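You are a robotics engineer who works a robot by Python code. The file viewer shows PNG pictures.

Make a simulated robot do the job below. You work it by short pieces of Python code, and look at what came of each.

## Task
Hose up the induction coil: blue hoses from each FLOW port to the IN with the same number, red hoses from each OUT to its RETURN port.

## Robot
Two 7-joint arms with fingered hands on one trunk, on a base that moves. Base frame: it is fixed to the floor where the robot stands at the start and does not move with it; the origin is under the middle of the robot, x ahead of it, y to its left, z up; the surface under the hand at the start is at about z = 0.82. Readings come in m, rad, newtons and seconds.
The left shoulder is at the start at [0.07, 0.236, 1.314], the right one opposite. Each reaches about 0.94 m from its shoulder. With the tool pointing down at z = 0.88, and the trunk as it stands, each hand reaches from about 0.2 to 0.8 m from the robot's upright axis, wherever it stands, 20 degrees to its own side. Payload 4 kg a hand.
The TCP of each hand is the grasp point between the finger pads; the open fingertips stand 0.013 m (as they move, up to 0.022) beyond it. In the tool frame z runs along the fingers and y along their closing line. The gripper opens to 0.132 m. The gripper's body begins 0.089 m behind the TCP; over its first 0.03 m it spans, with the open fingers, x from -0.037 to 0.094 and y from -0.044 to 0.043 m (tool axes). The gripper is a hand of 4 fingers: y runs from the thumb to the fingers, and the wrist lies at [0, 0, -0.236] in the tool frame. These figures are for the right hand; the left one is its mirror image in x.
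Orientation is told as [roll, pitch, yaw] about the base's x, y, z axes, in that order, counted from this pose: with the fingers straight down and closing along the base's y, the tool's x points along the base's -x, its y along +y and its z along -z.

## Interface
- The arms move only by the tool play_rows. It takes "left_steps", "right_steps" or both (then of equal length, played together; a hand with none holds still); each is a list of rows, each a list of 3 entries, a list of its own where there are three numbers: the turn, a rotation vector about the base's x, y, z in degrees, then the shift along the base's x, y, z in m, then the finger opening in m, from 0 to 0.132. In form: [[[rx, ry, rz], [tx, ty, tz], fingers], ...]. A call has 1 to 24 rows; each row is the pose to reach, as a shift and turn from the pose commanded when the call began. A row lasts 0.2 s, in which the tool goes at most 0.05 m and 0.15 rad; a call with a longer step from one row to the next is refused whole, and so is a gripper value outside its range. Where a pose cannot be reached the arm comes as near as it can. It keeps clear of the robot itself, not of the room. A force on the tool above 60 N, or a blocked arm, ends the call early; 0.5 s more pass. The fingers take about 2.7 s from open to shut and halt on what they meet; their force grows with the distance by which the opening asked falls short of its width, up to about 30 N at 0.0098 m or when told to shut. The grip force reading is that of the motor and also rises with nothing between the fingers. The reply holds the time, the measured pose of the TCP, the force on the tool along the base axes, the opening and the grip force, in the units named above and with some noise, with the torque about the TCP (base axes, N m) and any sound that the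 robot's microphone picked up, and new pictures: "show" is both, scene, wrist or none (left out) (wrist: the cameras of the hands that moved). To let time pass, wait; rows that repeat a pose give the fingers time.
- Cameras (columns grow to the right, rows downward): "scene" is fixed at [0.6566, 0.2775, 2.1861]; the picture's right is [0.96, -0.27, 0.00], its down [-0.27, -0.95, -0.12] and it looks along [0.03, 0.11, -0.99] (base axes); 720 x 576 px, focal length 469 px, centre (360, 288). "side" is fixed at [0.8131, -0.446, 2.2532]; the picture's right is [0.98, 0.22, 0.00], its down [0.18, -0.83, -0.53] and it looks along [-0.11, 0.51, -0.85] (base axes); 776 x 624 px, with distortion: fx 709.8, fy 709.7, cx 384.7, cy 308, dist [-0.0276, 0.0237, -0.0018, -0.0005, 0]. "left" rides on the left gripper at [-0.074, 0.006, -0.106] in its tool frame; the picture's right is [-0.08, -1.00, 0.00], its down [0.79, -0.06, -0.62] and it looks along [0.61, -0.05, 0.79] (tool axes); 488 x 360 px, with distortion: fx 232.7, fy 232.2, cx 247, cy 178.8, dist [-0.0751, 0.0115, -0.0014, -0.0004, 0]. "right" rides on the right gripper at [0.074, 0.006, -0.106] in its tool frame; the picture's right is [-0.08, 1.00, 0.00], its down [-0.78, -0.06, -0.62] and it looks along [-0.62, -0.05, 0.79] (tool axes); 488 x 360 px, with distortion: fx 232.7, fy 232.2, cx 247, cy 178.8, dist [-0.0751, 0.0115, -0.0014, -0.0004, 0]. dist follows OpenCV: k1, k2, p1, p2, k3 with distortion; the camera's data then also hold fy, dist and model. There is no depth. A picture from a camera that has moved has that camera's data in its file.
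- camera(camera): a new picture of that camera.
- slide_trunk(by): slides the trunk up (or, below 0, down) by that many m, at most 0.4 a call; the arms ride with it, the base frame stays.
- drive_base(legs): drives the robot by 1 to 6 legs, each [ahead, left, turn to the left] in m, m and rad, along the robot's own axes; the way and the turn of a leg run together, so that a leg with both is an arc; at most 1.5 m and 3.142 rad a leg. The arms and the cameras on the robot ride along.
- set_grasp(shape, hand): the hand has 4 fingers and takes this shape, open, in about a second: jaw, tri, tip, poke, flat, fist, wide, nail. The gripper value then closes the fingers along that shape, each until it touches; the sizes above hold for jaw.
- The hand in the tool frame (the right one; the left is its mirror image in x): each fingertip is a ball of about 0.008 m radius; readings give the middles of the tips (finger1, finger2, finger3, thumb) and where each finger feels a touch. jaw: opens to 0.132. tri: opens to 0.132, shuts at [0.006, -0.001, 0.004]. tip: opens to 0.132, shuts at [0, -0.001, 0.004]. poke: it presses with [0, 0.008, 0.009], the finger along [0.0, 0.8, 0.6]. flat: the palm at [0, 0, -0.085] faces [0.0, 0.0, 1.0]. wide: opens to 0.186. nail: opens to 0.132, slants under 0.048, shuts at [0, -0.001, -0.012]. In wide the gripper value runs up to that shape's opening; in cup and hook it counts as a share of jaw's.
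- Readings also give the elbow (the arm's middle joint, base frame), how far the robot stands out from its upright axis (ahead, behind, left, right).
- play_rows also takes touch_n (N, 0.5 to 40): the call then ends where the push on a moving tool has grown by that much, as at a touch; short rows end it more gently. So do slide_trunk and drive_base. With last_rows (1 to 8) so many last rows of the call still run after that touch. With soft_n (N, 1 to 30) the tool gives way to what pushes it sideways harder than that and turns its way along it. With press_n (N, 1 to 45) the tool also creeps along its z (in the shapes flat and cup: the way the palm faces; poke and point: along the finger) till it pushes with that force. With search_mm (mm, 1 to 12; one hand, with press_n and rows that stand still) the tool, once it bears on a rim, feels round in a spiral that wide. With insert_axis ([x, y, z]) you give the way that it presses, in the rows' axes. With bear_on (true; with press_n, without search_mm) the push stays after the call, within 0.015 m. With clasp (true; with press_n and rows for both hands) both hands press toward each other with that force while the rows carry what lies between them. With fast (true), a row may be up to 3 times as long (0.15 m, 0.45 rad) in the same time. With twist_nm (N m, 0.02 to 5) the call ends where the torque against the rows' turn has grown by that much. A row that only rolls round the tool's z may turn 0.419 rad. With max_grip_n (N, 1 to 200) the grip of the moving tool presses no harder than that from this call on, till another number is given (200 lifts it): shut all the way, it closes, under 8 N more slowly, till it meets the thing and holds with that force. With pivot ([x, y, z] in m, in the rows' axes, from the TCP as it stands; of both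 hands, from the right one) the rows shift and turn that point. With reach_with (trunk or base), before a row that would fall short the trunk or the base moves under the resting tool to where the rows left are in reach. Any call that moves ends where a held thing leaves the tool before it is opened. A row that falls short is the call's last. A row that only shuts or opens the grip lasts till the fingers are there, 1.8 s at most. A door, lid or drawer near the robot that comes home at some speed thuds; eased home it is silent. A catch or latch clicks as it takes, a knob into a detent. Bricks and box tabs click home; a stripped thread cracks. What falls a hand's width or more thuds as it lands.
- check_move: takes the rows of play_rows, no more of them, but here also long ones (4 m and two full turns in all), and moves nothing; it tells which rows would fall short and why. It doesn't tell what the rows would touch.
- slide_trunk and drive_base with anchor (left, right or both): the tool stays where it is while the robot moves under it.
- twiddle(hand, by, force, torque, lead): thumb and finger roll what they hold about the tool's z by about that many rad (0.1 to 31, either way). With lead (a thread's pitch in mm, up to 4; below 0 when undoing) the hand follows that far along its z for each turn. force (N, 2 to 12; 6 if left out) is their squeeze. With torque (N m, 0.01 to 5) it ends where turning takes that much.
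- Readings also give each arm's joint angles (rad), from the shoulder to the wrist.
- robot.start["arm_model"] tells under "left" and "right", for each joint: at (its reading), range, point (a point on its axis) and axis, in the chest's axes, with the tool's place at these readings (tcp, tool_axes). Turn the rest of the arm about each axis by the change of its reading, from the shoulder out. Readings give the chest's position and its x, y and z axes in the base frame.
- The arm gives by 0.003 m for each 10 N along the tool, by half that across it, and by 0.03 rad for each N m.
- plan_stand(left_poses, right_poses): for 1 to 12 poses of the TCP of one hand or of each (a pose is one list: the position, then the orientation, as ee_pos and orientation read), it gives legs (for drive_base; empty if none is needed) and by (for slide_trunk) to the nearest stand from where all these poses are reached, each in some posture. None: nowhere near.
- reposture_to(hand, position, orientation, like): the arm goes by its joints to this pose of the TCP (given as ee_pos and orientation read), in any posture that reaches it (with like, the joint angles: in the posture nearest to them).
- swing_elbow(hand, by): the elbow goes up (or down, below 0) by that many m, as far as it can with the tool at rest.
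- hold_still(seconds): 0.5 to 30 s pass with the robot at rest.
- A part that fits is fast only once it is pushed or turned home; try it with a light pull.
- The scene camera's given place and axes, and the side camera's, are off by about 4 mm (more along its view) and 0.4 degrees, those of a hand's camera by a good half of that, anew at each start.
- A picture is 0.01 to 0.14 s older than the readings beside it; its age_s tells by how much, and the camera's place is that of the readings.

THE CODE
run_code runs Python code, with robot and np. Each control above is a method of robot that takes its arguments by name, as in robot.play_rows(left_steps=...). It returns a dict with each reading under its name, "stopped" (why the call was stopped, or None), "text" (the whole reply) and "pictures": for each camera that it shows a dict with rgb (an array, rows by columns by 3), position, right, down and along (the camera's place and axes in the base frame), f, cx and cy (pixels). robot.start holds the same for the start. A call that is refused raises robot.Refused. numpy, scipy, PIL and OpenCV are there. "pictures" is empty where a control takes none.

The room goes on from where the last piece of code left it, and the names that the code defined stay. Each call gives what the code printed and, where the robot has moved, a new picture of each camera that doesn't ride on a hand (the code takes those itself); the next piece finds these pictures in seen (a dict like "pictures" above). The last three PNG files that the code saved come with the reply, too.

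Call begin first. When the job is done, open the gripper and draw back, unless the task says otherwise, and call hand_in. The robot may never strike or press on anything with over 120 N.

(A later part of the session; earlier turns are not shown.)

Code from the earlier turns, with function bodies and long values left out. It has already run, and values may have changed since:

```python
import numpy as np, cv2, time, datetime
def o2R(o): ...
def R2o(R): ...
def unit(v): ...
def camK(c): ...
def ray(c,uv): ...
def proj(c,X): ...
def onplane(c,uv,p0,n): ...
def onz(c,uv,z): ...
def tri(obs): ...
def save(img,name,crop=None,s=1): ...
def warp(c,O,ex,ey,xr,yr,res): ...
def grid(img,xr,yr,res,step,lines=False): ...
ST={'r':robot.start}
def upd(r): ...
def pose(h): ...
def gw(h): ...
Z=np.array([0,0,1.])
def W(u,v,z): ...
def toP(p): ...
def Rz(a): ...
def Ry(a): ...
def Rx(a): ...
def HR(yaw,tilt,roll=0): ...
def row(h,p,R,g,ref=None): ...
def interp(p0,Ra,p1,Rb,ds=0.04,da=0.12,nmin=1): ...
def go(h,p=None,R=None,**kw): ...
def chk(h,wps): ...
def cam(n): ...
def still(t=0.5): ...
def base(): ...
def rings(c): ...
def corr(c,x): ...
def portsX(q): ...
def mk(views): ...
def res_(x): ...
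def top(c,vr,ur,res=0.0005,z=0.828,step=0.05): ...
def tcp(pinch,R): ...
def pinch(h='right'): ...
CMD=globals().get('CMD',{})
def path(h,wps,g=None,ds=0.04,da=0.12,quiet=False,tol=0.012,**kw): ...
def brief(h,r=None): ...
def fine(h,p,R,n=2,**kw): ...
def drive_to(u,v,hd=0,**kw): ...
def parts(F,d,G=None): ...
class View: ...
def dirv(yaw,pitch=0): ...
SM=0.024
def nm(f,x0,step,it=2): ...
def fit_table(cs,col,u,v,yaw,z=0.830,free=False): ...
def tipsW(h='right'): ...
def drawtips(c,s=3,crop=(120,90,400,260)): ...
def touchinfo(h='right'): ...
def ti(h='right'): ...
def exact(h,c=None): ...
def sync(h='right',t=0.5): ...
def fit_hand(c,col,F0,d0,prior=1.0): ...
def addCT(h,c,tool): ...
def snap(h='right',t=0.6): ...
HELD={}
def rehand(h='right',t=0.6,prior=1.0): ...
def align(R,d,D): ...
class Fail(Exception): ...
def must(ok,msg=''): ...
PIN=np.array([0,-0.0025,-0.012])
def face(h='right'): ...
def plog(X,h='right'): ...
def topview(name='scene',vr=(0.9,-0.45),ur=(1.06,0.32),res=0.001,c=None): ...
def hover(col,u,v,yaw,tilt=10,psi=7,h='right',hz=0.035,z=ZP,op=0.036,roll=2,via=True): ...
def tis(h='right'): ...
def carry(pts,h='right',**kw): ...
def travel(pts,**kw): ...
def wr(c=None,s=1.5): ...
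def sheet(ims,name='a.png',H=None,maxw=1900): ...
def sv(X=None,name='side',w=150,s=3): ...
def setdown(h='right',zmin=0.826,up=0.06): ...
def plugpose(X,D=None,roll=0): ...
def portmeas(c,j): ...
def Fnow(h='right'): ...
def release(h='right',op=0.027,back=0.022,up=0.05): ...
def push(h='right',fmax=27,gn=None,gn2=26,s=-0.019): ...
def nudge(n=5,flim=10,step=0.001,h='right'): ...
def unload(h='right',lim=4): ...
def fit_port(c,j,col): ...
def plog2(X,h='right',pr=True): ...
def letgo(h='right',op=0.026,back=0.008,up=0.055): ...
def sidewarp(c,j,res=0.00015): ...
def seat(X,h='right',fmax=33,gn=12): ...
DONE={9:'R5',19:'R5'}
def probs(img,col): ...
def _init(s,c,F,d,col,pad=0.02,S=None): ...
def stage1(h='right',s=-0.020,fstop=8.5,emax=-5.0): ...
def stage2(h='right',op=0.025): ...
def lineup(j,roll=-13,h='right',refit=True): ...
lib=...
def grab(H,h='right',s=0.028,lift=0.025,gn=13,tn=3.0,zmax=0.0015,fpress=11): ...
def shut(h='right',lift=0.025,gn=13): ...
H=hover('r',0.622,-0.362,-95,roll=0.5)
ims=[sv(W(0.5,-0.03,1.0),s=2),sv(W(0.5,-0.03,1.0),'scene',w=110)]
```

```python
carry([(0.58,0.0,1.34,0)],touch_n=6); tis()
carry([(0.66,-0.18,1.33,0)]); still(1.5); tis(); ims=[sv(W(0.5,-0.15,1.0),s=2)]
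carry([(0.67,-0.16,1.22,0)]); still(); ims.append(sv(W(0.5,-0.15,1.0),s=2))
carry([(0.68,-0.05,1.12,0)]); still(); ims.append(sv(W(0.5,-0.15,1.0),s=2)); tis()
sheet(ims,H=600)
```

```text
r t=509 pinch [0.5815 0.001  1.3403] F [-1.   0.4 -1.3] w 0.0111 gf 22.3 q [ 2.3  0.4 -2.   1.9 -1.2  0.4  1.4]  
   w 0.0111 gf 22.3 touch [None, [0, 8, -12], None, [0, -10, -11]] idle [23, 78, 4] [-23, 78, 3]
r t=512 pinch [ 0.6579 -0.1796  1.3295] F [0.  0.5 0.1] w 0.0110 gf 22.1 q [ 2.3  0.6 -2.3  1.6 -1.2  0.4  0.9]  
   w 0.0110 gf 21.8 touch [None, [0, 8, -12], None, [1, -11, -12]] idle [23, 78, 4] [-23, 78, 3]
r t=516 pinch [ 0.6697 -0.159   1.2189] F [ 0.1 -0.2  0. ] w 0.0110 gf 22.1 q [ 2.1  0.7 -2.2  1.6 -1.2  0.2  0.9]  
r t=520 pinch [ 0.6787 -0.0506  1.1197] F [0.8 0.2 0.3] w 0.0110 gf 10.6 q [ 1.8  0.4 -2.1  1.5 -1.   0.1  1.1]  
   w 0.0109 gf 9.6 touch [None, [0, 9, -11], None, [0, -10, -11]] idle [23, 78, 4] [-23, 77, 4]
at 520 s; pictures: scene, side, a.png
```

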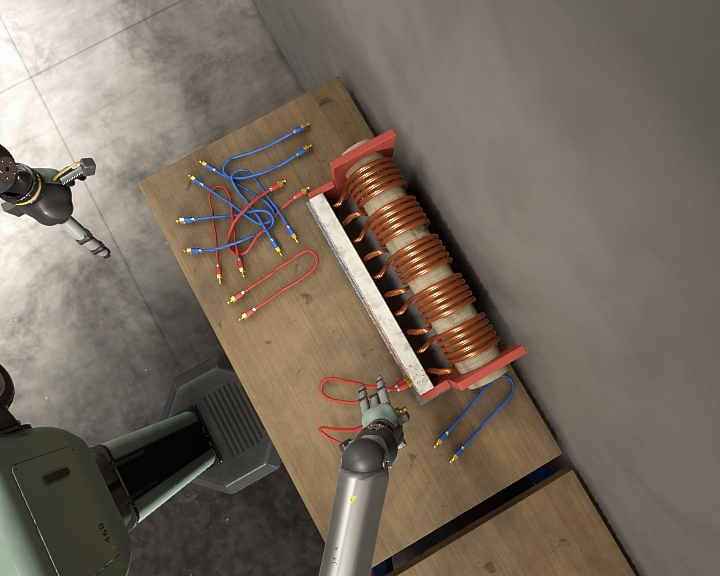

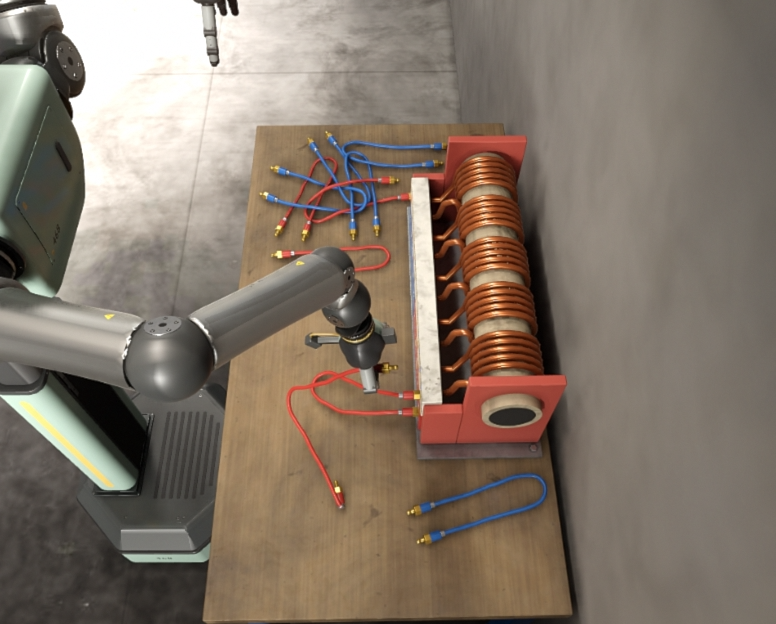

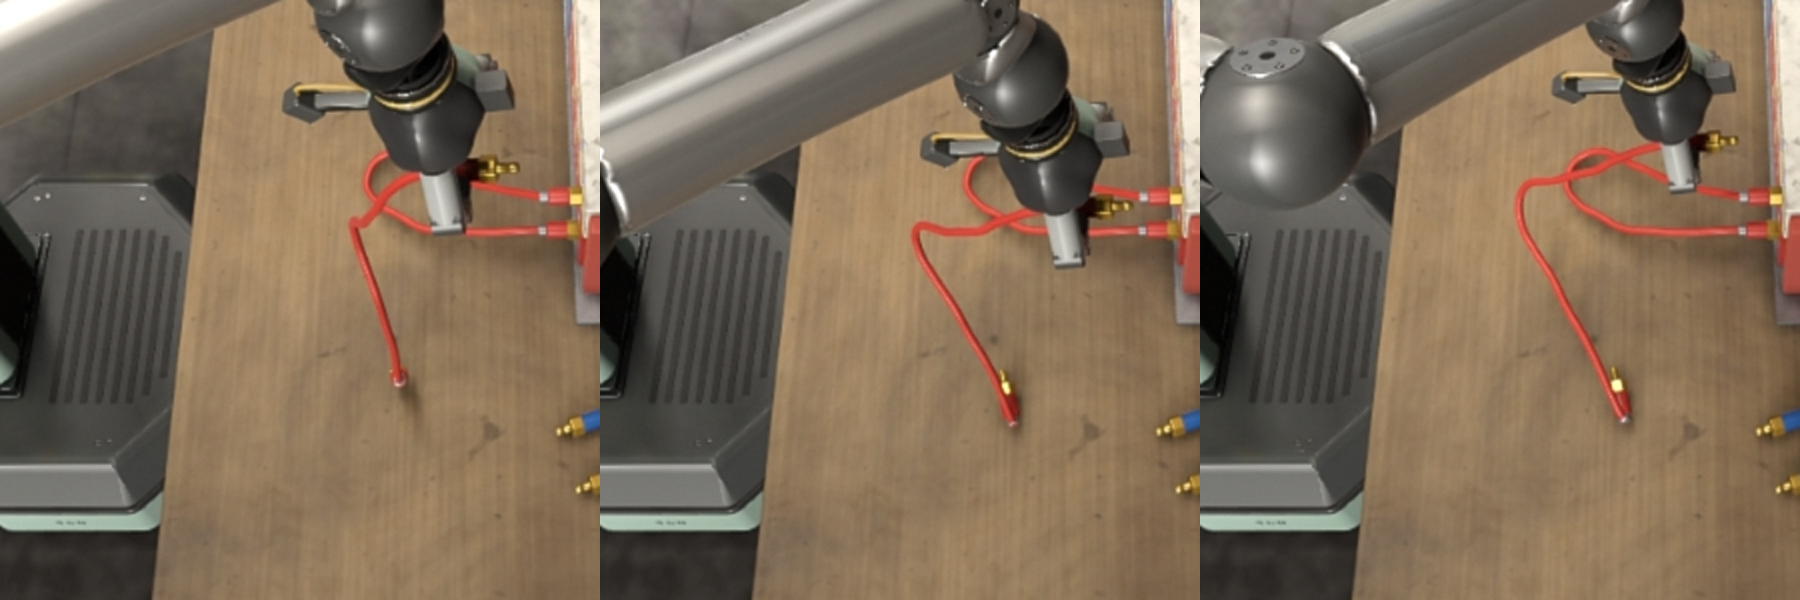

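```python
carry([(0.66,0.12,1.08,15)]); still(); ims=[sv(W(0.55,0.0,0.9),s=2)]; tis()
carry([(0.66,0.20,1.0,25)]); still(); ims.append(sv(W(0.55,0.0,0.9),s=2)); tis()
sheet(ims,H=600)
```

```text
r t=523 pinch [0.6615 0.1216 1.0804] F [-0.5  0.  -0.2] w 0.0119 gf 9.9 q [ 1.7  0.  -2.1  1.3 -1.   0.1  1.1]  
   w 0.0119 gf 10.0 touch [None, [-1, 7, -12], None, [0, -10, -11]] idle [23, 78, 4] [-23, 77, 4]
r t=525 pinch [0.6593 0.201  0.9998] F [-0.3 -0.4 -1.4] w 0.0119 gf 10.0 q [ 1.5 -0.2 -2.2  1.  -0.9  0.2  0.9]  
   w 0.0119 gf 9.9 touch [None, [0, 8, -12], None, [0, -10, -12]] idle [23, 78, 4] [-23, 77, 4]
at 526 s; pictures: scene, side, a.png
```

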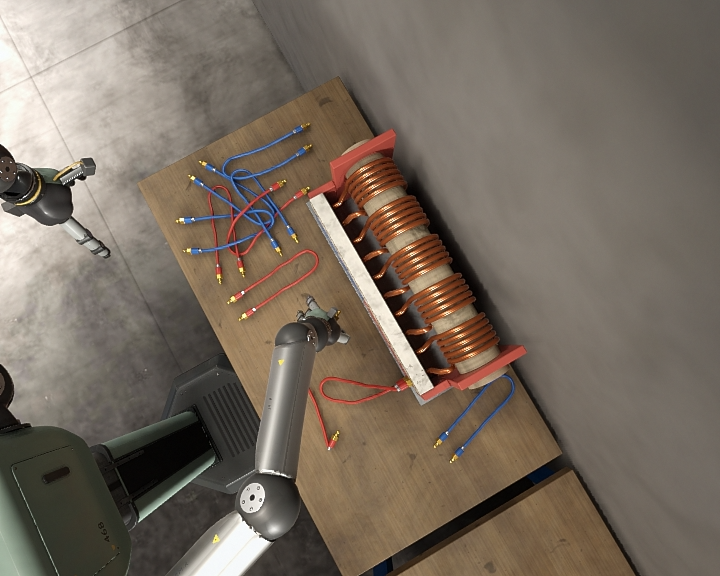

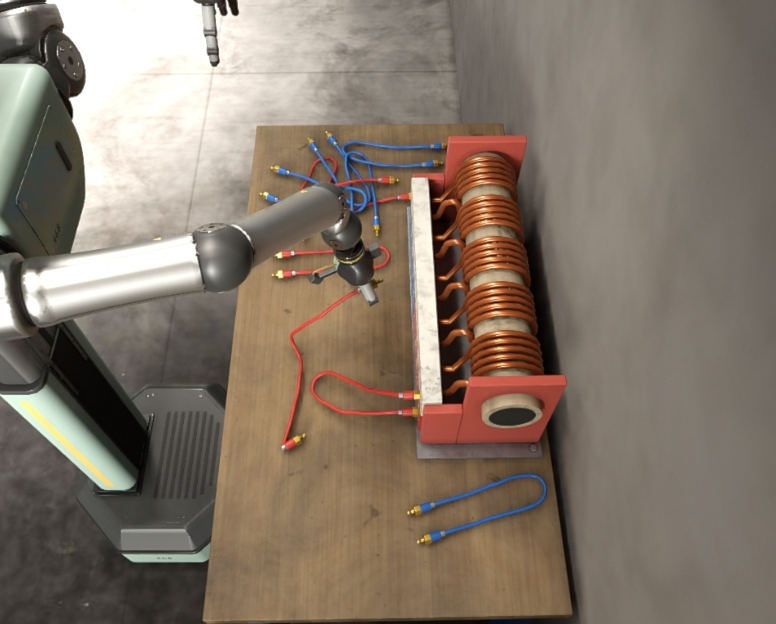

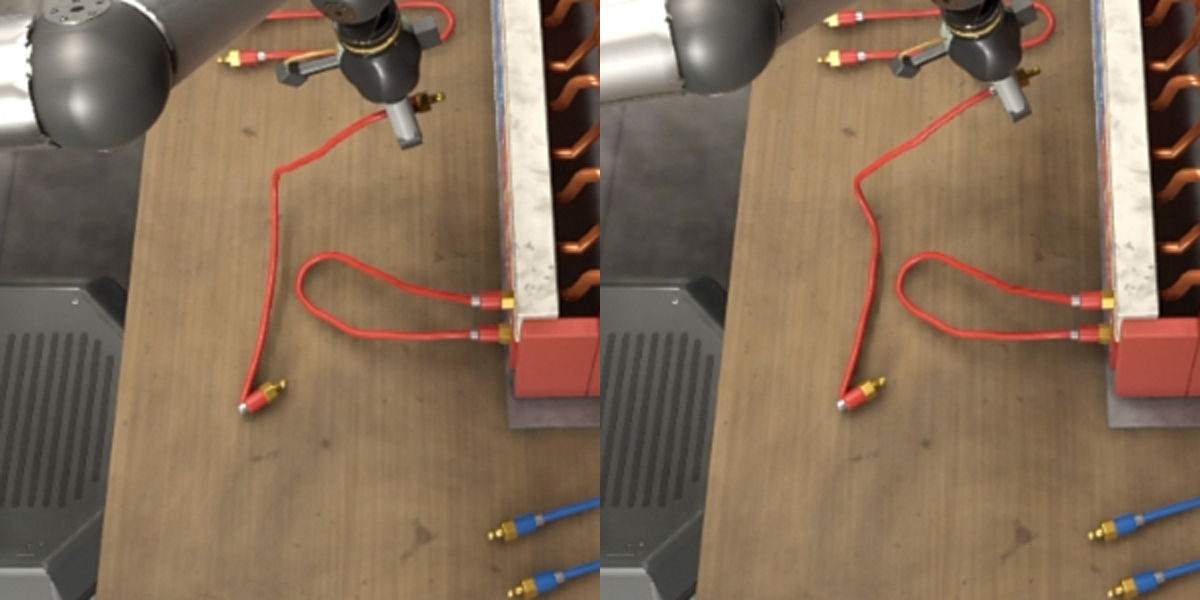

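```python
carry([(0.67,0.16,0.93,12)])
upd(robot.slide_trunk(by=0.0)) if False else None
carry([(0.68,0.13,0.88,5)]); rehand(prior=0.3); rehand(prior=0.3); tis()
sheet([HELD['im'],sv(W(0.55,0.0,0.9),s=2)],H=600)
```

```text
r t=527 pinch [0.6702 0.1607 0.9307] F [-0.7  0.1 -0.1] w 0.0120 gf 9.7 q [ 1.3 -0.2 -2.2  0.8 -0.9  0.1  0.9]  
r t=529 pinch [0.6802 0.1312 0.8808] F [-0.6  0.8 -0.4] w 0.0112 gf 9.6 q [ 1.2 -0.2 -2.2  0.5 -0.9  0.1  0.9]  
  in hand: s 27.4 lat -1.0 up -0.3 yaw 2.8 pitch 6.2 score 0.79
  in hand: s 27.7 lat -1.0 up -0.5 yaw 3.0 pitch 6.7 score 0.79
   w 0.0112 gf 10.0 touch [None, [0, 7, -12], None, [0, -11, -11]] idle [23, 78, 4] [-23, 77, 4]
at 530 s; pictures: scene, side, a.png
```

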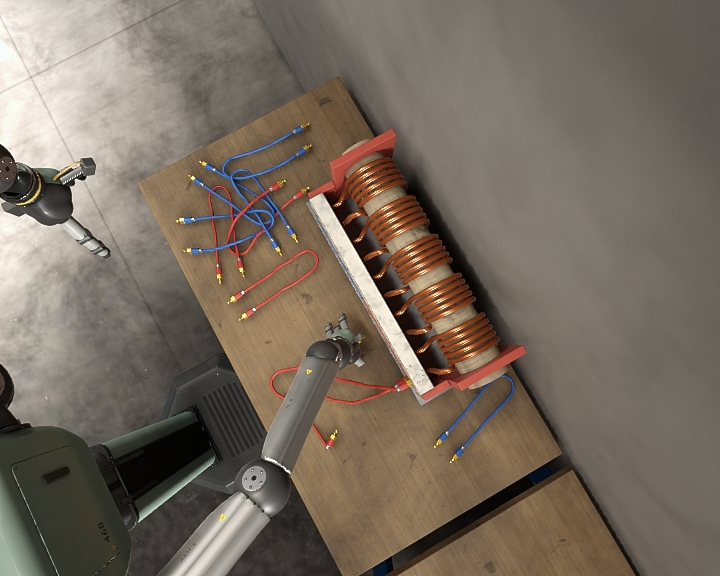

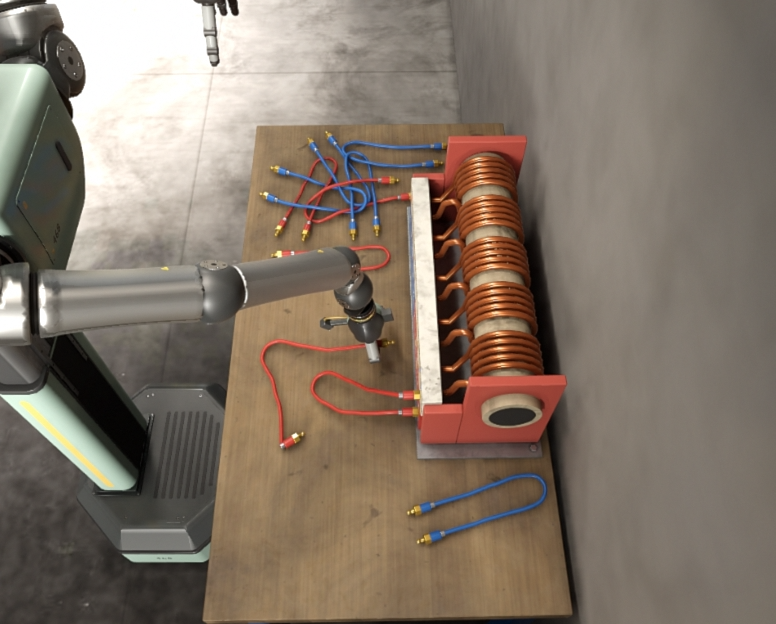

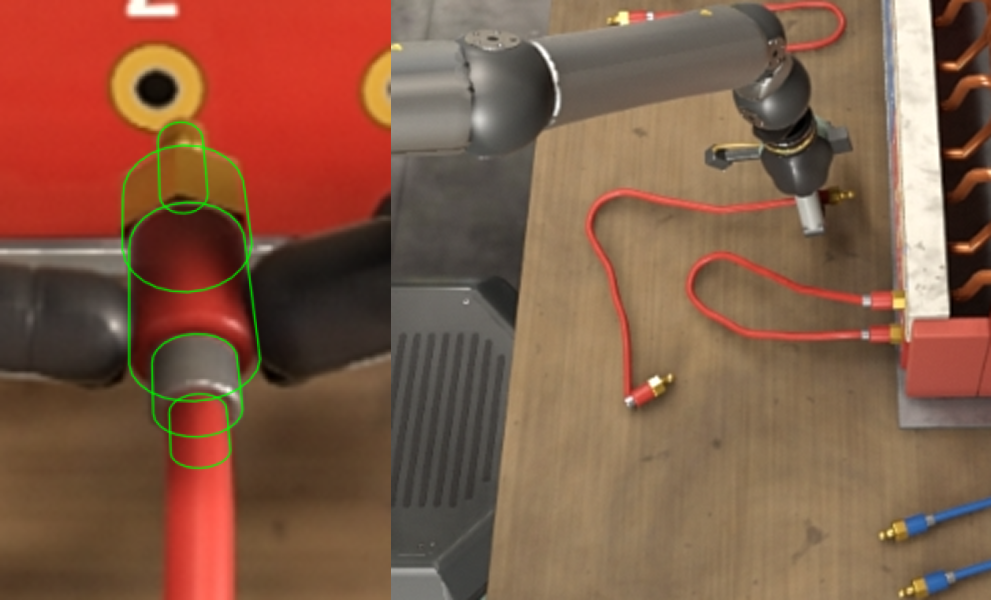

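```python
upd(robot.slide_trunk(by=-0.12,anchor='right')); CMD.clear(); brief('right'); tis()
setdown(up=0.05)
drive_to(0.05,0.24); 
H=hover('r',0.68,0.13,3,roll=0.5,psi=4)
grab(H,gn=18); ims=[HELD['im']]
carry([(0.69,0.09,0.885,4,10,-8)])
lineup(8,roll=-12); ims+=[HELD['im'],wr(HELD['c'])]
sheet(ims,H=420)
```

```text
r t=533 pinch [0.68   0.1304 0.8824] F [ 0.5  0.2 -0.4] w 0.0110 gf 10.0 q [ 1.5 -0.1 -2.   1.  -1.   0.   1. ]  
   w 0.0110 gf 10.0 touch [None, [0, 7, -12], None, [0, -11, -12]] idle [23, 78, 4] [-23, 77, 4]
r t=538 pinch [0.6795 0.1313 0.8325] F [-0.3 -0.5 -0.4] w 0.0114 gf 9.4 q [ 1.4  0.1 -2.   1.  -0.8  0.   0.9]  
   w 0.0357 gf 0.0 touch [None, None, None, None] idle [24, 101, -10] [-23, 102, -12]
base [0.044  0.2345] -0.5 None
plug [0.6841 0.1359 0.8315] yaw 1.5 score 1.23
plug [0.6847 0.1361 0.8315] yaw 1.7 score 1.40
830.4:0.1---- 829.9:1.1xx-x 829.4:4.4xx-x
   w 0.0181 gf 7.0 touch [[24, 102, -5], [-1, 10, -13], None, [1, -13, -11]] idle [23, 102, -13] [-23, 98, -8]
   w 0.0147 gf 8.3 touch [None, [0, 9, -12], None, [0, -12, -10]] idle [23, 78, 2] [-22, 78, 3]
  in hand: s 25.6 lat -0.4 up 0.6 yaw 3.3 pitch -0.8 score 0.80
r t=558 pinch [0.6892 0.0884 0.8834] F [ 0.1 -0.5 -1.6] w 0.0147 gf 8.0 q [ 1.5  0.2 -2.   1.2 -1.1 -0.1  0.9]  
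  in hand: s 25.6 lat -0.3 up 0.7 yaw -0.1 pitch 0.4 score 0.68
  port offset mm [ 0.9 -2.2 -0.7] from [7, 8]
  in hand: s 25.4 lat -0.2 up 0.8 yaw -0.2 pitch 0.2 score 0.54
  port offset mm [ 1.  -0.4 -0.7] from [7]
   w 0.0142 gf 8.1 touch [None, [0, 9, -12], None, [0, -12, -10]] idle [23, 78, 2] [-22, 78, 3]
at 564 s; pictures: scene, side, a.png
```

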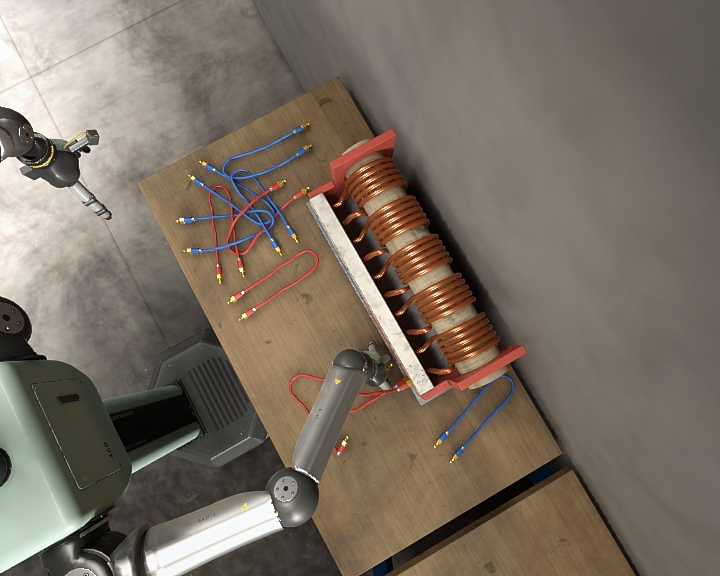

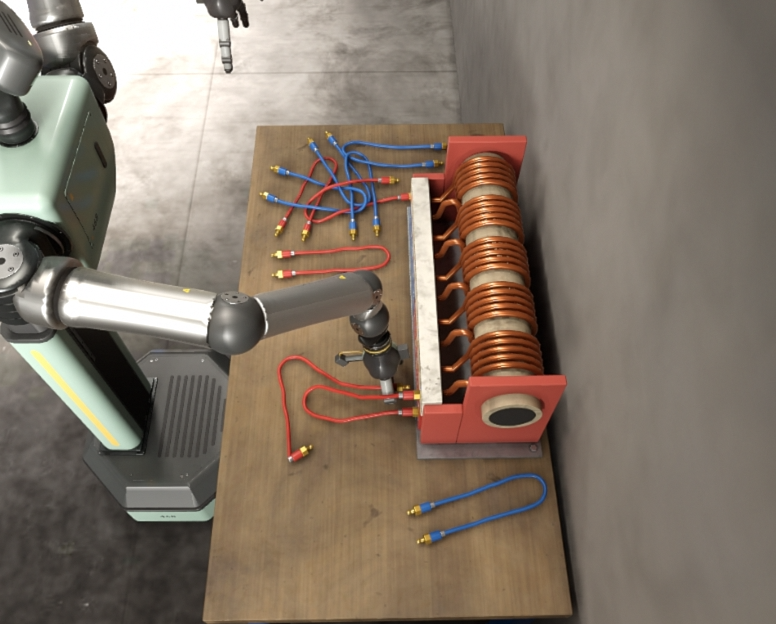

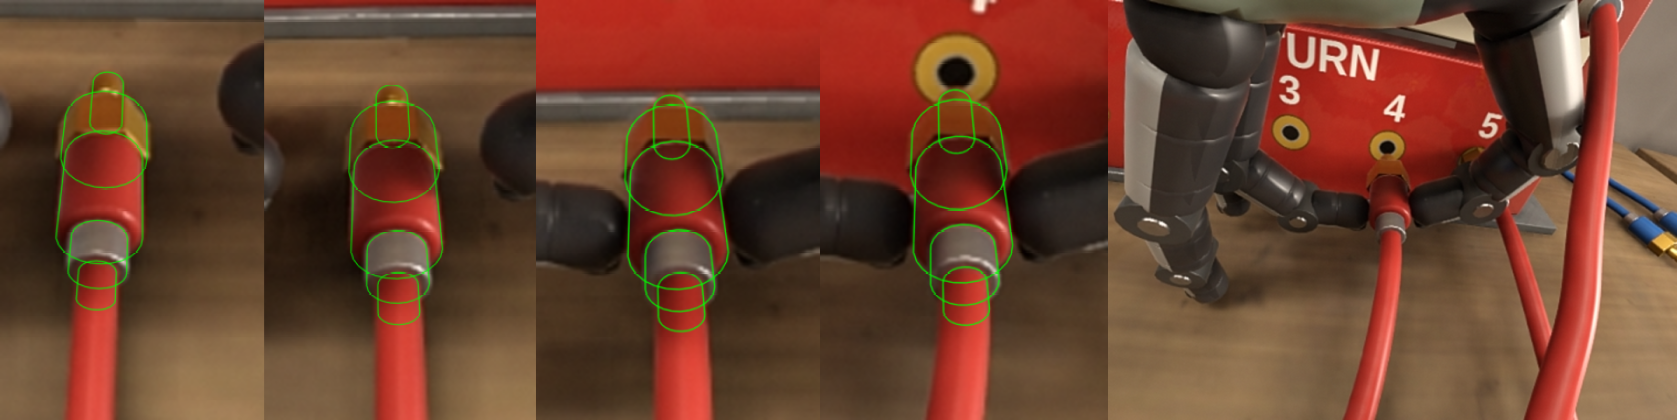

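```python
e1=stage1()
sheet([HELD['im3'],wr()],H=500)
```

```text
-18.1:1 -17.6:1 -16.1:0 -14.4:1 -12.3:3 -11.9:5 -10.6:8 -7.8:5 -7.6:7 -7.3:8 -7.3:10
  e [-7.  -1.1 -1.3] F [-10.2   0.3   1.1] T [ 0.01 -0.12  0.01] w 0.0124 -x-x 
   w 0.0124 gf 18.4 touch [None, [-1, 8, -12], None, [0, -11, -12]] idle [23, 78, 2] [-22, 78, 3]
  in hand: s 24.5 lat -0.6 up 0.5 yaw 2.1 pitch 1.8 score 0.26
  fitted face [-7.8 -0.4 -0.6]
at 571 s; pictures: scene, side, a.png
```

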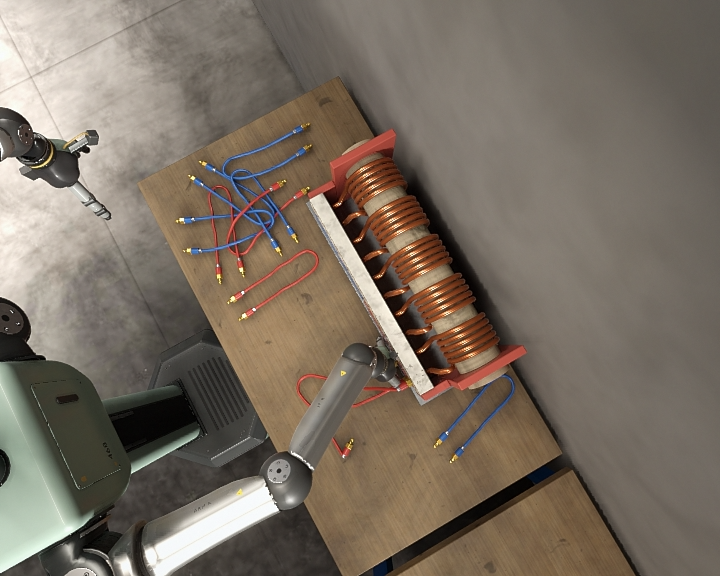

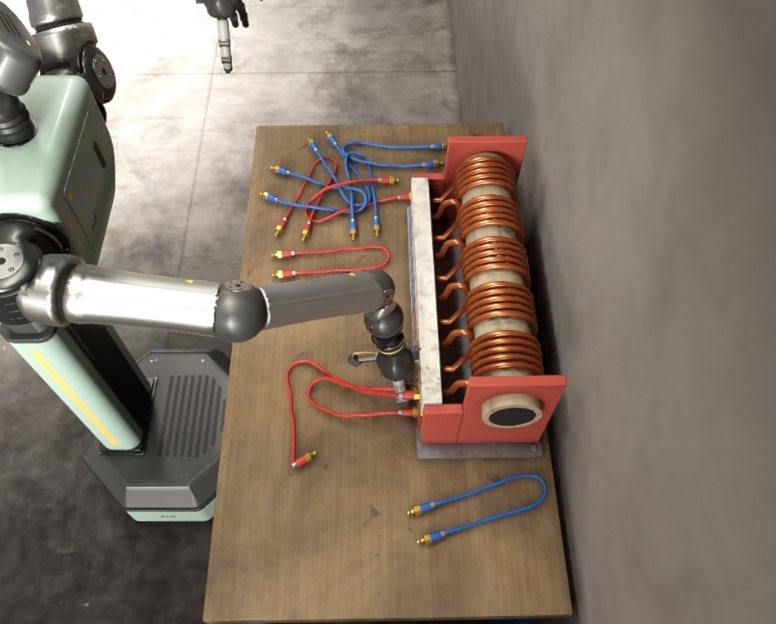

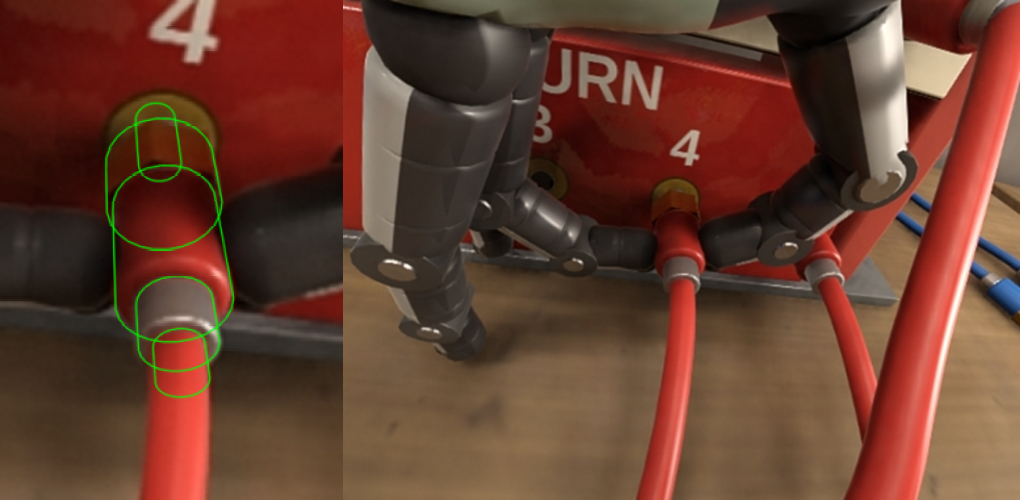

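```python
ok=stage2()
sheet([HELD['im4'],wr()],H=500)
if ok: letgo(); DONE[8]='R4'
```

```text
pin [-52.9   0.    1. ] F [-1.   0.2  0.1] w 0.0036 gf 6 [[-3, 2, -7], None, [-3, -7, -9]] 
-52.8:3 -52.9:6 -52.8:8 -51.5:13 -50.5:15 -50.1:16 -50.8:18 -47.9:18 -47.7:21 -47.5:25 -47.2:27 -47.2:29 -47.1:31 -45.8:33 -42.5:30['heard: snap']
  pin [-42.5  -0.7   2.1] F [-30.2  -0.1   2.3] w 0.0044 gf 12 [[-1, 2, -8], None, [-5, -9, -6]] ['heard: snap']
SNAPPED
at 595 s; pictures: scene, side, a.png
```

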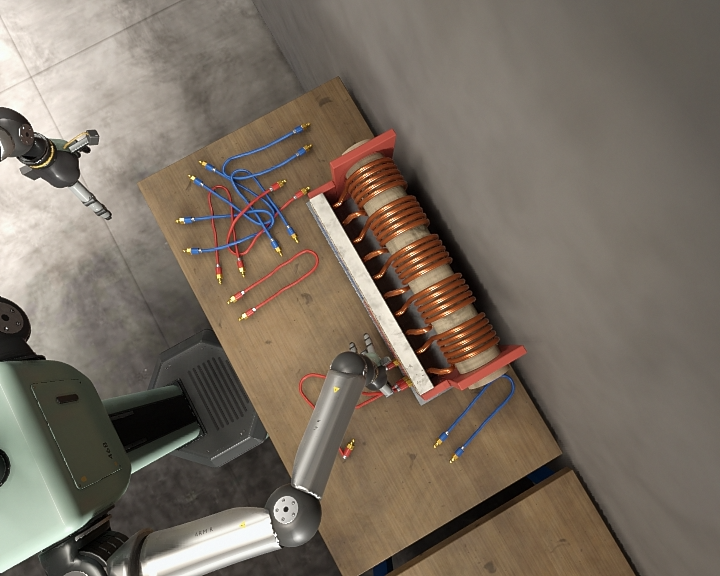

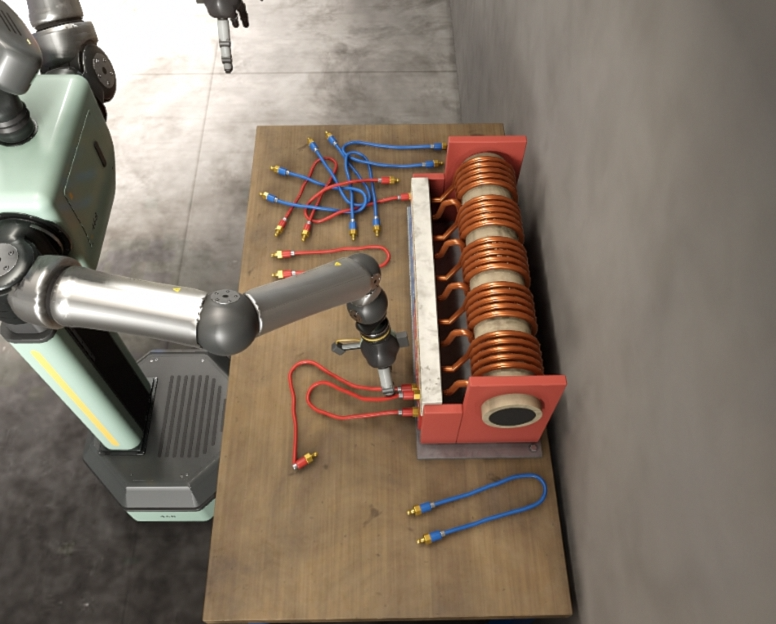

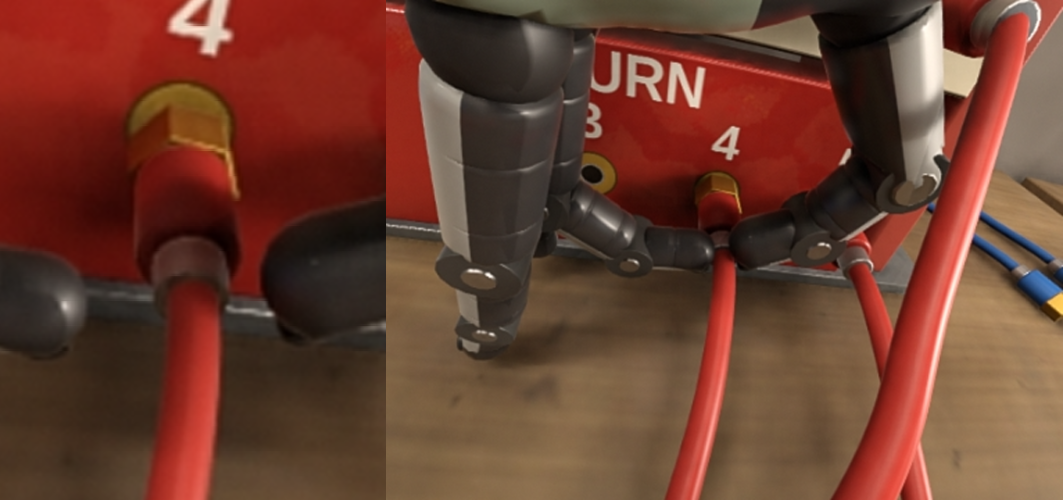

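```python
src=open('lib5.py').read()
exec(src[src.index('def stage2'):src.index('def lineup(j,roll=-13,h=\'right\',refit')].replace('-0.0003)','-0.002)').replace('return seat(X,h)','return seat(X,h,fmax=42)'))
travel([(0.68,0.07,1.0,5),(0.6,0.15,1.03,60)],g=0.034)
drive_to(0.03,0.45)
wps=[(tcp(W(*q[:3]),HR(q[3],10)),HR(q[3],10)) for q in [(0.5,0.41,0.95,130),(0.465,0.42,0.88,187),(0.465,0.42,0.83,187),(0.5,0.45,1.0,150),(0.6,0.45,1.03,90),(0.68,0.3,1.0,30),(0.69,0.15,0.9,5),(0.74,0.085,0.87,5)]]
print(chk('right',wps))
travel([(0.52,0.42,0.95,130),(0.47,0.42,0.90,185)])
H=hover('r',0.463,0.419,181,roll=0.5,psi=4,op=0.032)
sheet([H['im'],wr(H['c'])],H=500)
```

```text
base [0.0322 0.4615] -0.6 None
every row is in reach
right fingertips at the last pose, as now bent (base frame): [[0.645, 0.345, 0.866], [0.691, 0.279, 0.868], [0.689, 0.358, 0.873], [0.707, 0.229, 0.87]]
plug [0.4643 0.4182 0.8315] yaw 184.5 score 1.28
at 607 s; pictures: scene, side, a.png
```

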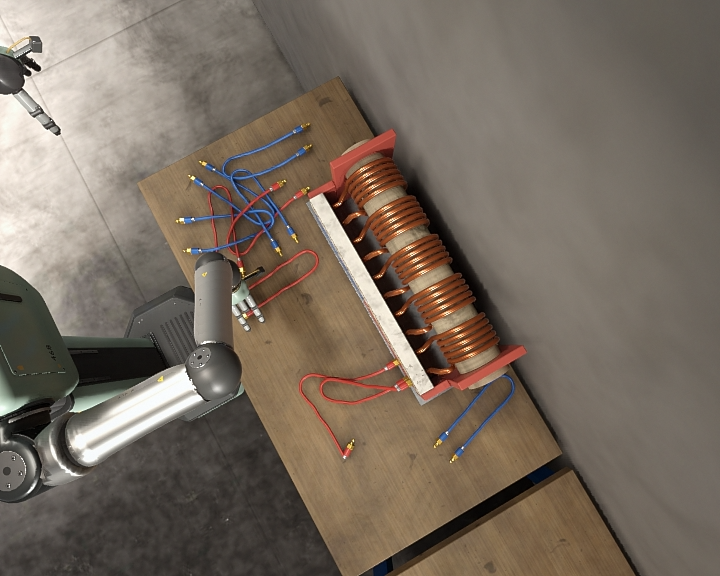

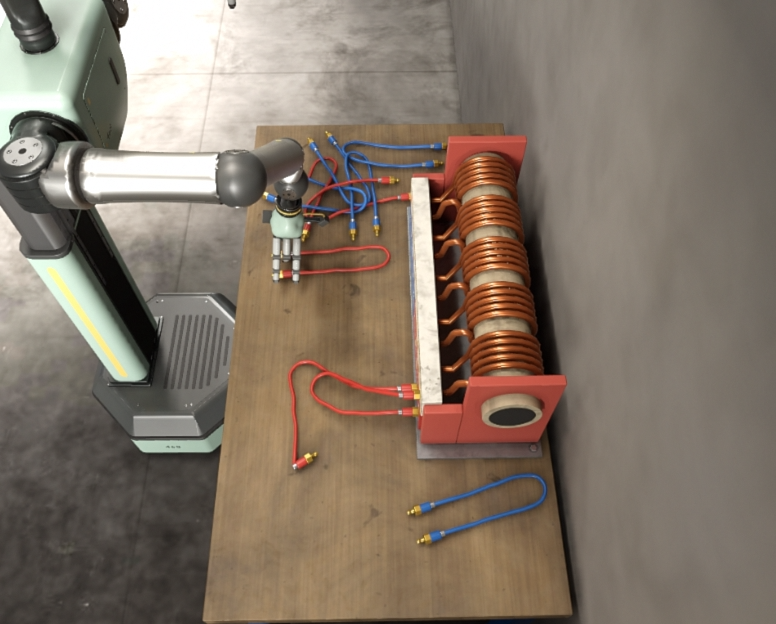

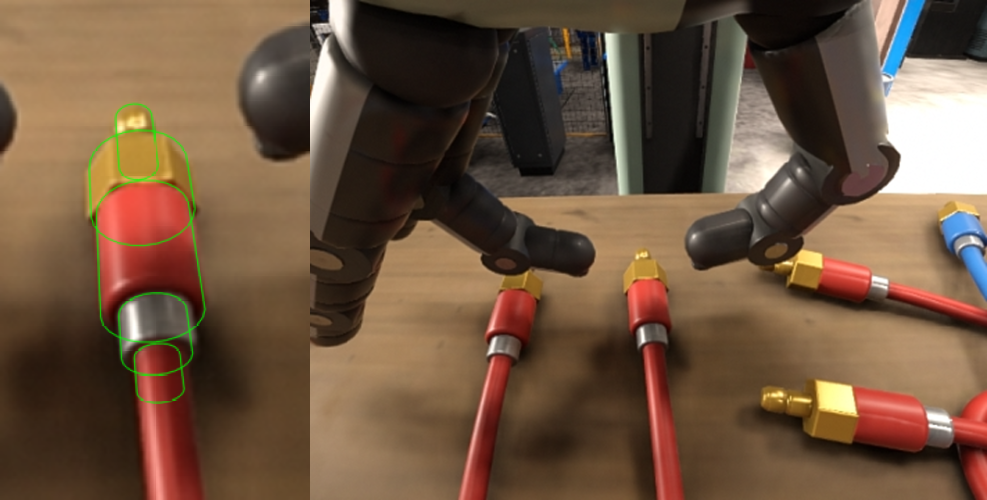

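```python
grab(H,gn=22); ims=[HELD['im']]
carry([(0.50,0.44,0.92,165),(0.57,0.46,0.95,120)]); tis(); ims.append(topview(vr=(0.6,0.0),ur=(0.8,0.33)))
carry([(0.66,0.38,0.95,70)]); tis(); ims.append(topview(vr=(0.6,0.0),ur=(0.8,0.33)))
sheet(ims,H=400)
```

```text
plug [0.4648 0.4176 0.8315] yaw 184.9 score 0.80
830.0:2.1x--x 829.7:2.8-x-x 828.8:3.7xx-x
   w 0.0181 gf 7.3 touch [[24, 100, -3], [0, 8, -13], None, [0, -14, -12]] idle [23, 100, -10] [-24, 98, -9]
   w 0.0136 gf 9.9 touch [None, [-1, 8, -12], None, [0, -11, -11]] idle [23, 84, 1] [-24, 78, 3]
  in hand: s 30.6 lat -0.8 up 0.2 yaw -172.7 pitch -2.1 score 0.72
r t=622 pinch [0.5708 0.4612 0.9484] F [-1.7 -0.5 -0.7] w 0.0136 gf 9.8 q [ 1.6  0.2 -1.9  1.4 -1.1  0.2 -0.9]  
   w 0.0136 gf 9.8 touch [None, [0, 8, -13], None, [0, -11, -10]] idle [23, 84, 1] [-24, 78, 3]
r t=624 pinch [0.6603 0.3817 0.9489] F [-0.6  0.1 -0.4] w 0.0124 gf 9.9 q [ 1.6  0.3 -1.8  1.3 -1.1  0.1 -0.3]  
   w 0.0124 gf 9.9 touch [None, [-1, 8, -12], None, [0, -11, -11]] idle [23, 83, 2] [-23, 77, 5]
at 624 s; pictures: scene, side, a.png
```

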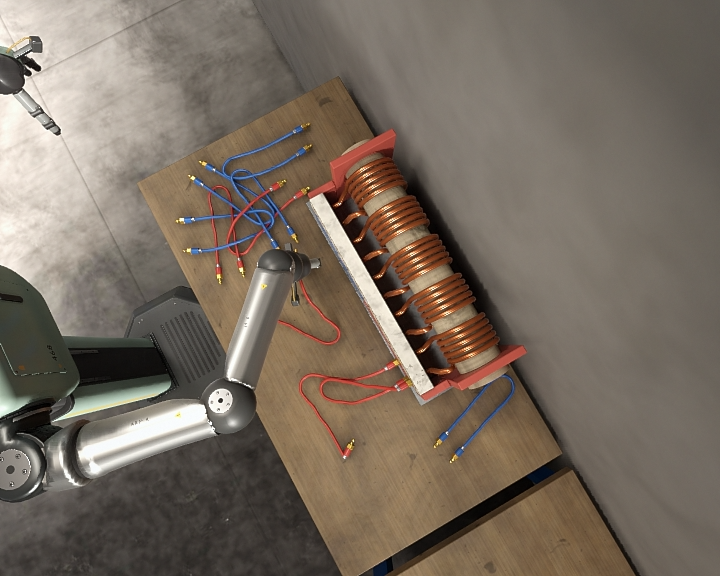

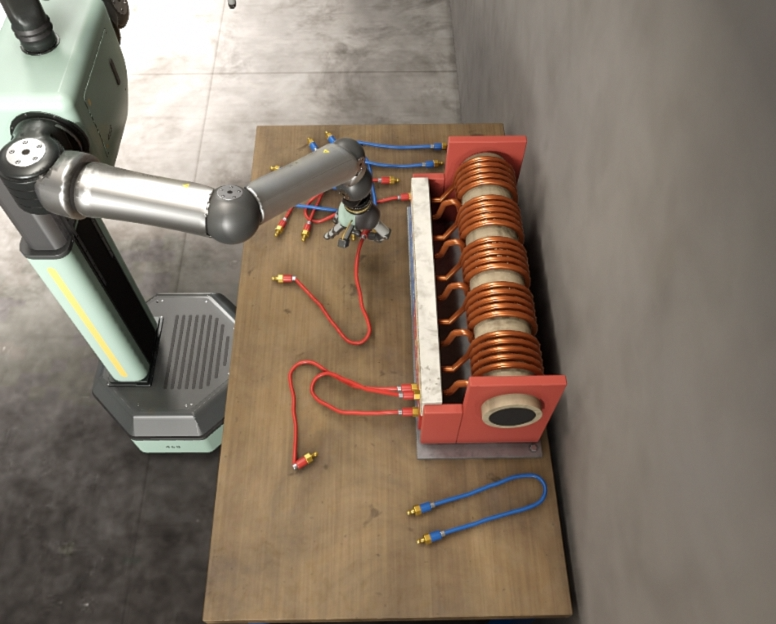

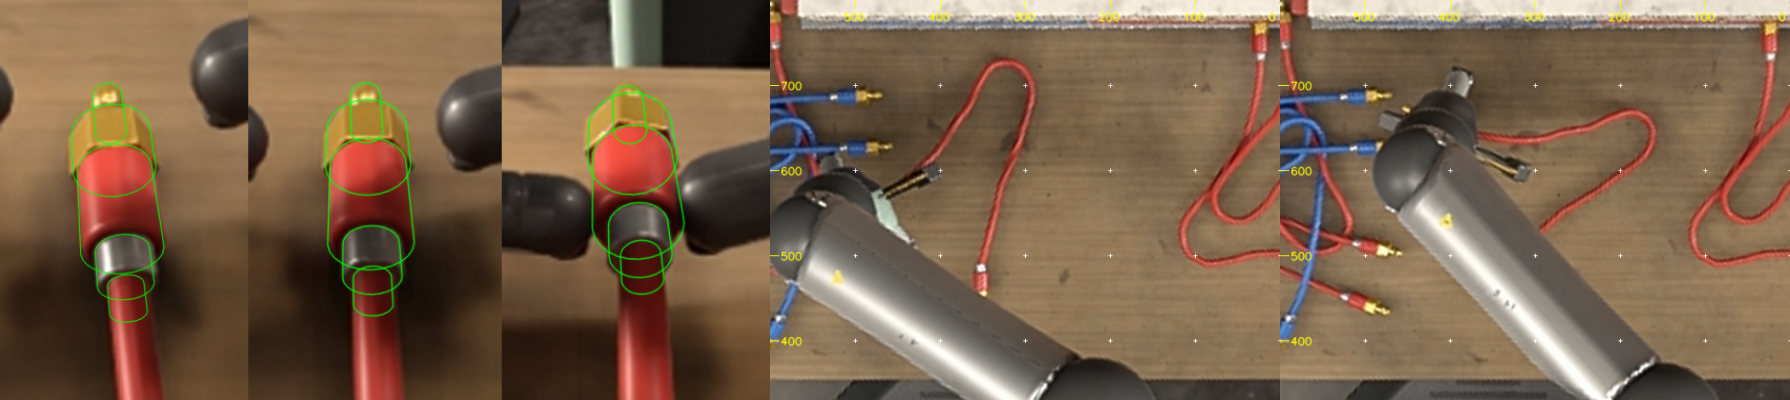

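```python
carry([(0.68,0.32,0.93,35),(0.69,0.24,0.90,8)]); tis()
drive_to(0.05,0.30,anchor='right')
carry([(0.69,0.15,0.885,5,10,-8)]); rehand(); tis(); ims=[topview(vr=(0.55,-0.1),ur=(0.8,0.33))]
lineup(7,roll=-12); ims+=[HELD['im']]
e1=stage1(); ims+=[HELD['im3']]
sheet(ims,H=450)
```

```text
r t=627 pinch [0.6908 0.2412 0.9005] F [-0.6  0.8  0.2] w 0.0124 gf 9.8 q [ 1.4  0.5 -1.7  1.2 -1.2 -0.2  0.5]  
   w 0.0124 gf 9.8 touch [None, [0, 9, -12], None, [0, -11, -11]] idle [23, 83, 2] [-23, 77, 5]
base [0.0513 0.3024] -0.5 None
r t=633 pinch [0.6898 0.1478 0.8845] F [-0.3 -0.  -0.2] w 0.0124 gf 9.9 q [ 1.4  0.3 -1.7  1.1 -1.3 -0.3  0.7]  
  in hand: s 29.9 lat -0.9 up 0.5 yaw 3.5 pitch -0.7 score 0.46
   w 0.0124 gf 10.1 touch [None, [0, 8, -12], None, [0, -11, -12]] idle [23, 83, 2] [-23, 77, 5]
  in hand: s 30.3 lat -1.0 up 0.2 yaw 0.1 pitch -0.1 score 0.52
  port offset mm [ 1.  -1.5 -1.2] from [6]
  in hand: s 30.0 lat -1.0 up 0.4 yaw -0.7 pitch 0.1 score 0.42
  port offset mm [ 1.  -0.8 -0.2] from [6]
   w 0.0124 gf 9.9 touch [None, [1, 8, -12], None, [0, -11, -10]] idle [23, 83, 2] [-23, 77, 5]
-20.0:0 -17.9:1 -16.5:-1 -15.6:1 -13.5:1 -13.3:2 -12.9:4 -12.0:7 -8.9:4 -7.3:7 -7.6:7 -7.3:11
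  e [-7.5 -0.8 -2.8] F [-10.8  -1.7   1.1] T [ 0.   -0.16  0.  ] w 0.0123 -x-x 
   w 0.0123 gf 21.5 touch [None, [0, 6, -13], None, [-1, -11, -12]] idle [23, 83, 2] [-23, 78, 4]
  in hand: s 30.3 lat -1.0 up 0.5 yaw 0.2 pitch 2.8 score 0.22
  fitted face [-7.3 -0.6 -1.2]
at 646 s; pictures: scene, side, a.png
```

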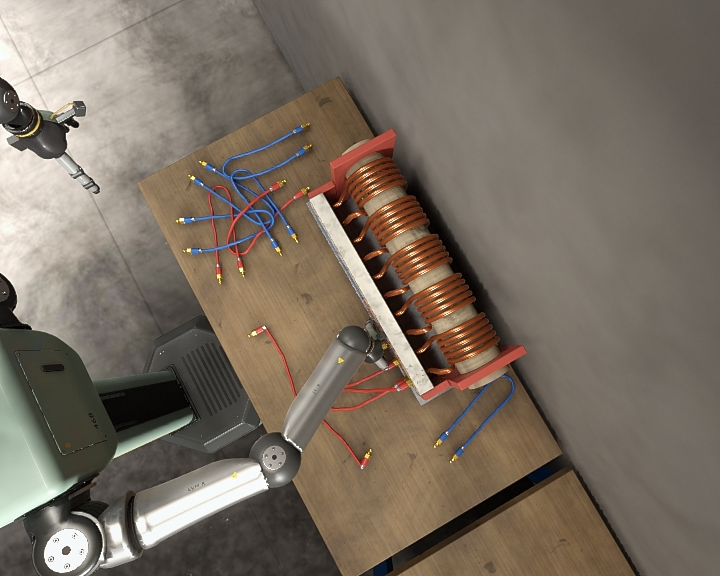

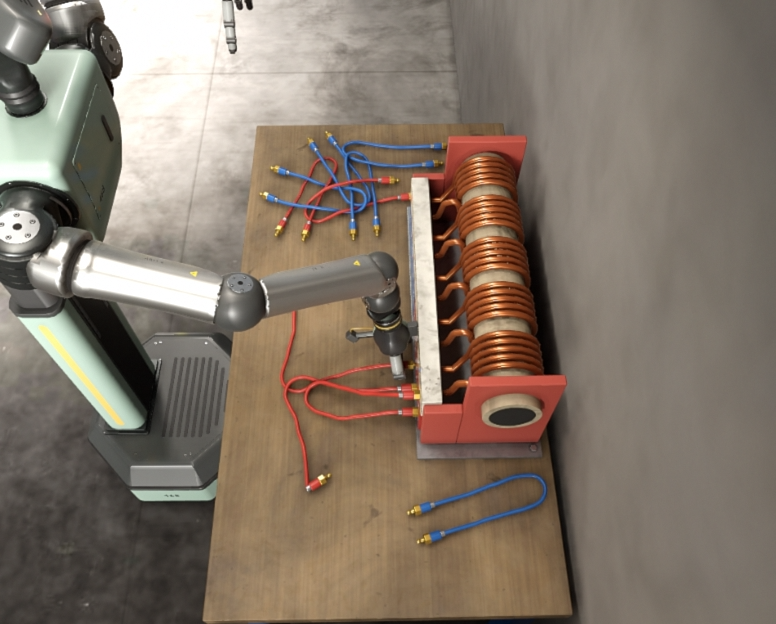

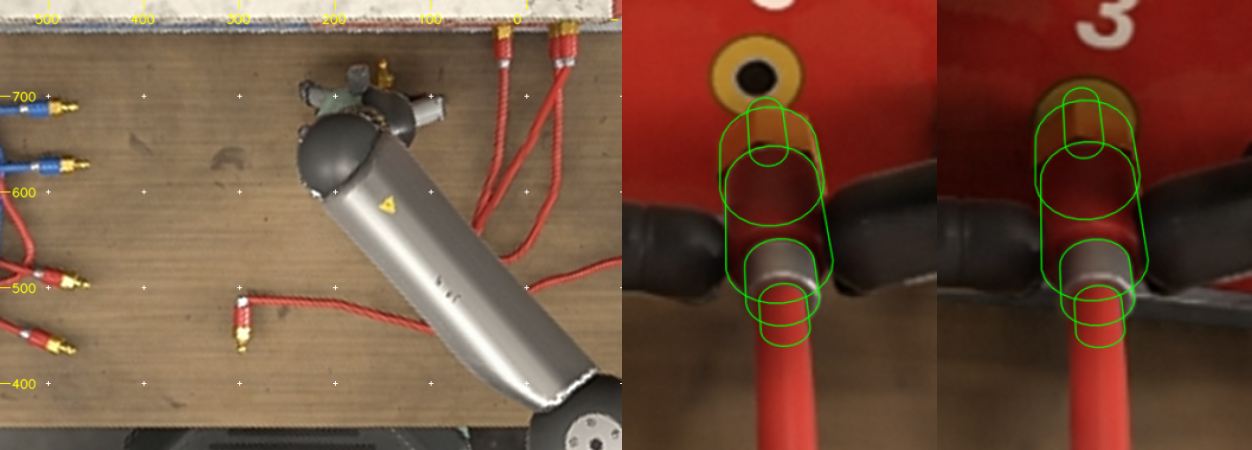

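```python
ok=stage2(); a1=wr()
if ok:
    letgo(); DONE[7]='R3'
    travel([(0.66,0.13,1.02,5),(0.45,0.0,1.15,-20)],g=0.034)
    drive_to(0.0,0.60)
    travel([(0.35,0.20,1.2,-20)])
    save(topview(vr=(0.88,-0.3),ur=(0.92,0.33),res=0.0007),'a.png')
else: sheet([HELD['im4'],a1])
```

```text
pin [-49.9   1.6  -3.7] F [-0.3 -0.6  0.2] w 0.0074 gf 4 [[-2, 4, -12], None, [-1, -8, -13]] 
-50.7:5 -50.5:6 -49.3:8 -48.4:11 -48.4:12 -46.9:13 -46.2:16 -45.7:17 -44.9:19 -41.6:15['heard: snap'] -41.4:17 -41.1:20 -40.3:23
  pin [-40.3  -0.7  -5.2] F [-23.3  -0.6   1. ] w 0.0054 gf 12 [[-1, 4, -12], None, [-3, -10, -13]] 
SNAPPED
base [-0.0008  0.5884] -0.9 None
PATH off: 0.0302 m 0.004 rad
r t=675 pinch [0.3645 0.2232 1.1874] F [0.  0.9 0. ] w 0.0316 gf 0.1 q [ 2.9  1.2 -2.5  2.4 -1.5  0.4  1.4]  right hand out of reach, approached as far as the arm can: row 3 (row 3: joint 1, 3, 5 at its end (1 is at the shoulder); short by 0.031 m and 0.0 rad)
Traceback (most recent call last):
  File "code67", line 7, in <module>
    travel([(0.35,0.20,1.2,-20)])
    ~~~~~~^^^^^^^^^^^^^^^^^^^^^^^
  File "code22", line 4, in must
    if not ok: raise Fail(msg)
               ^^^^^^^^^^^^^^^
Fail: carry
at 675 s; pictures: scene, side
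```

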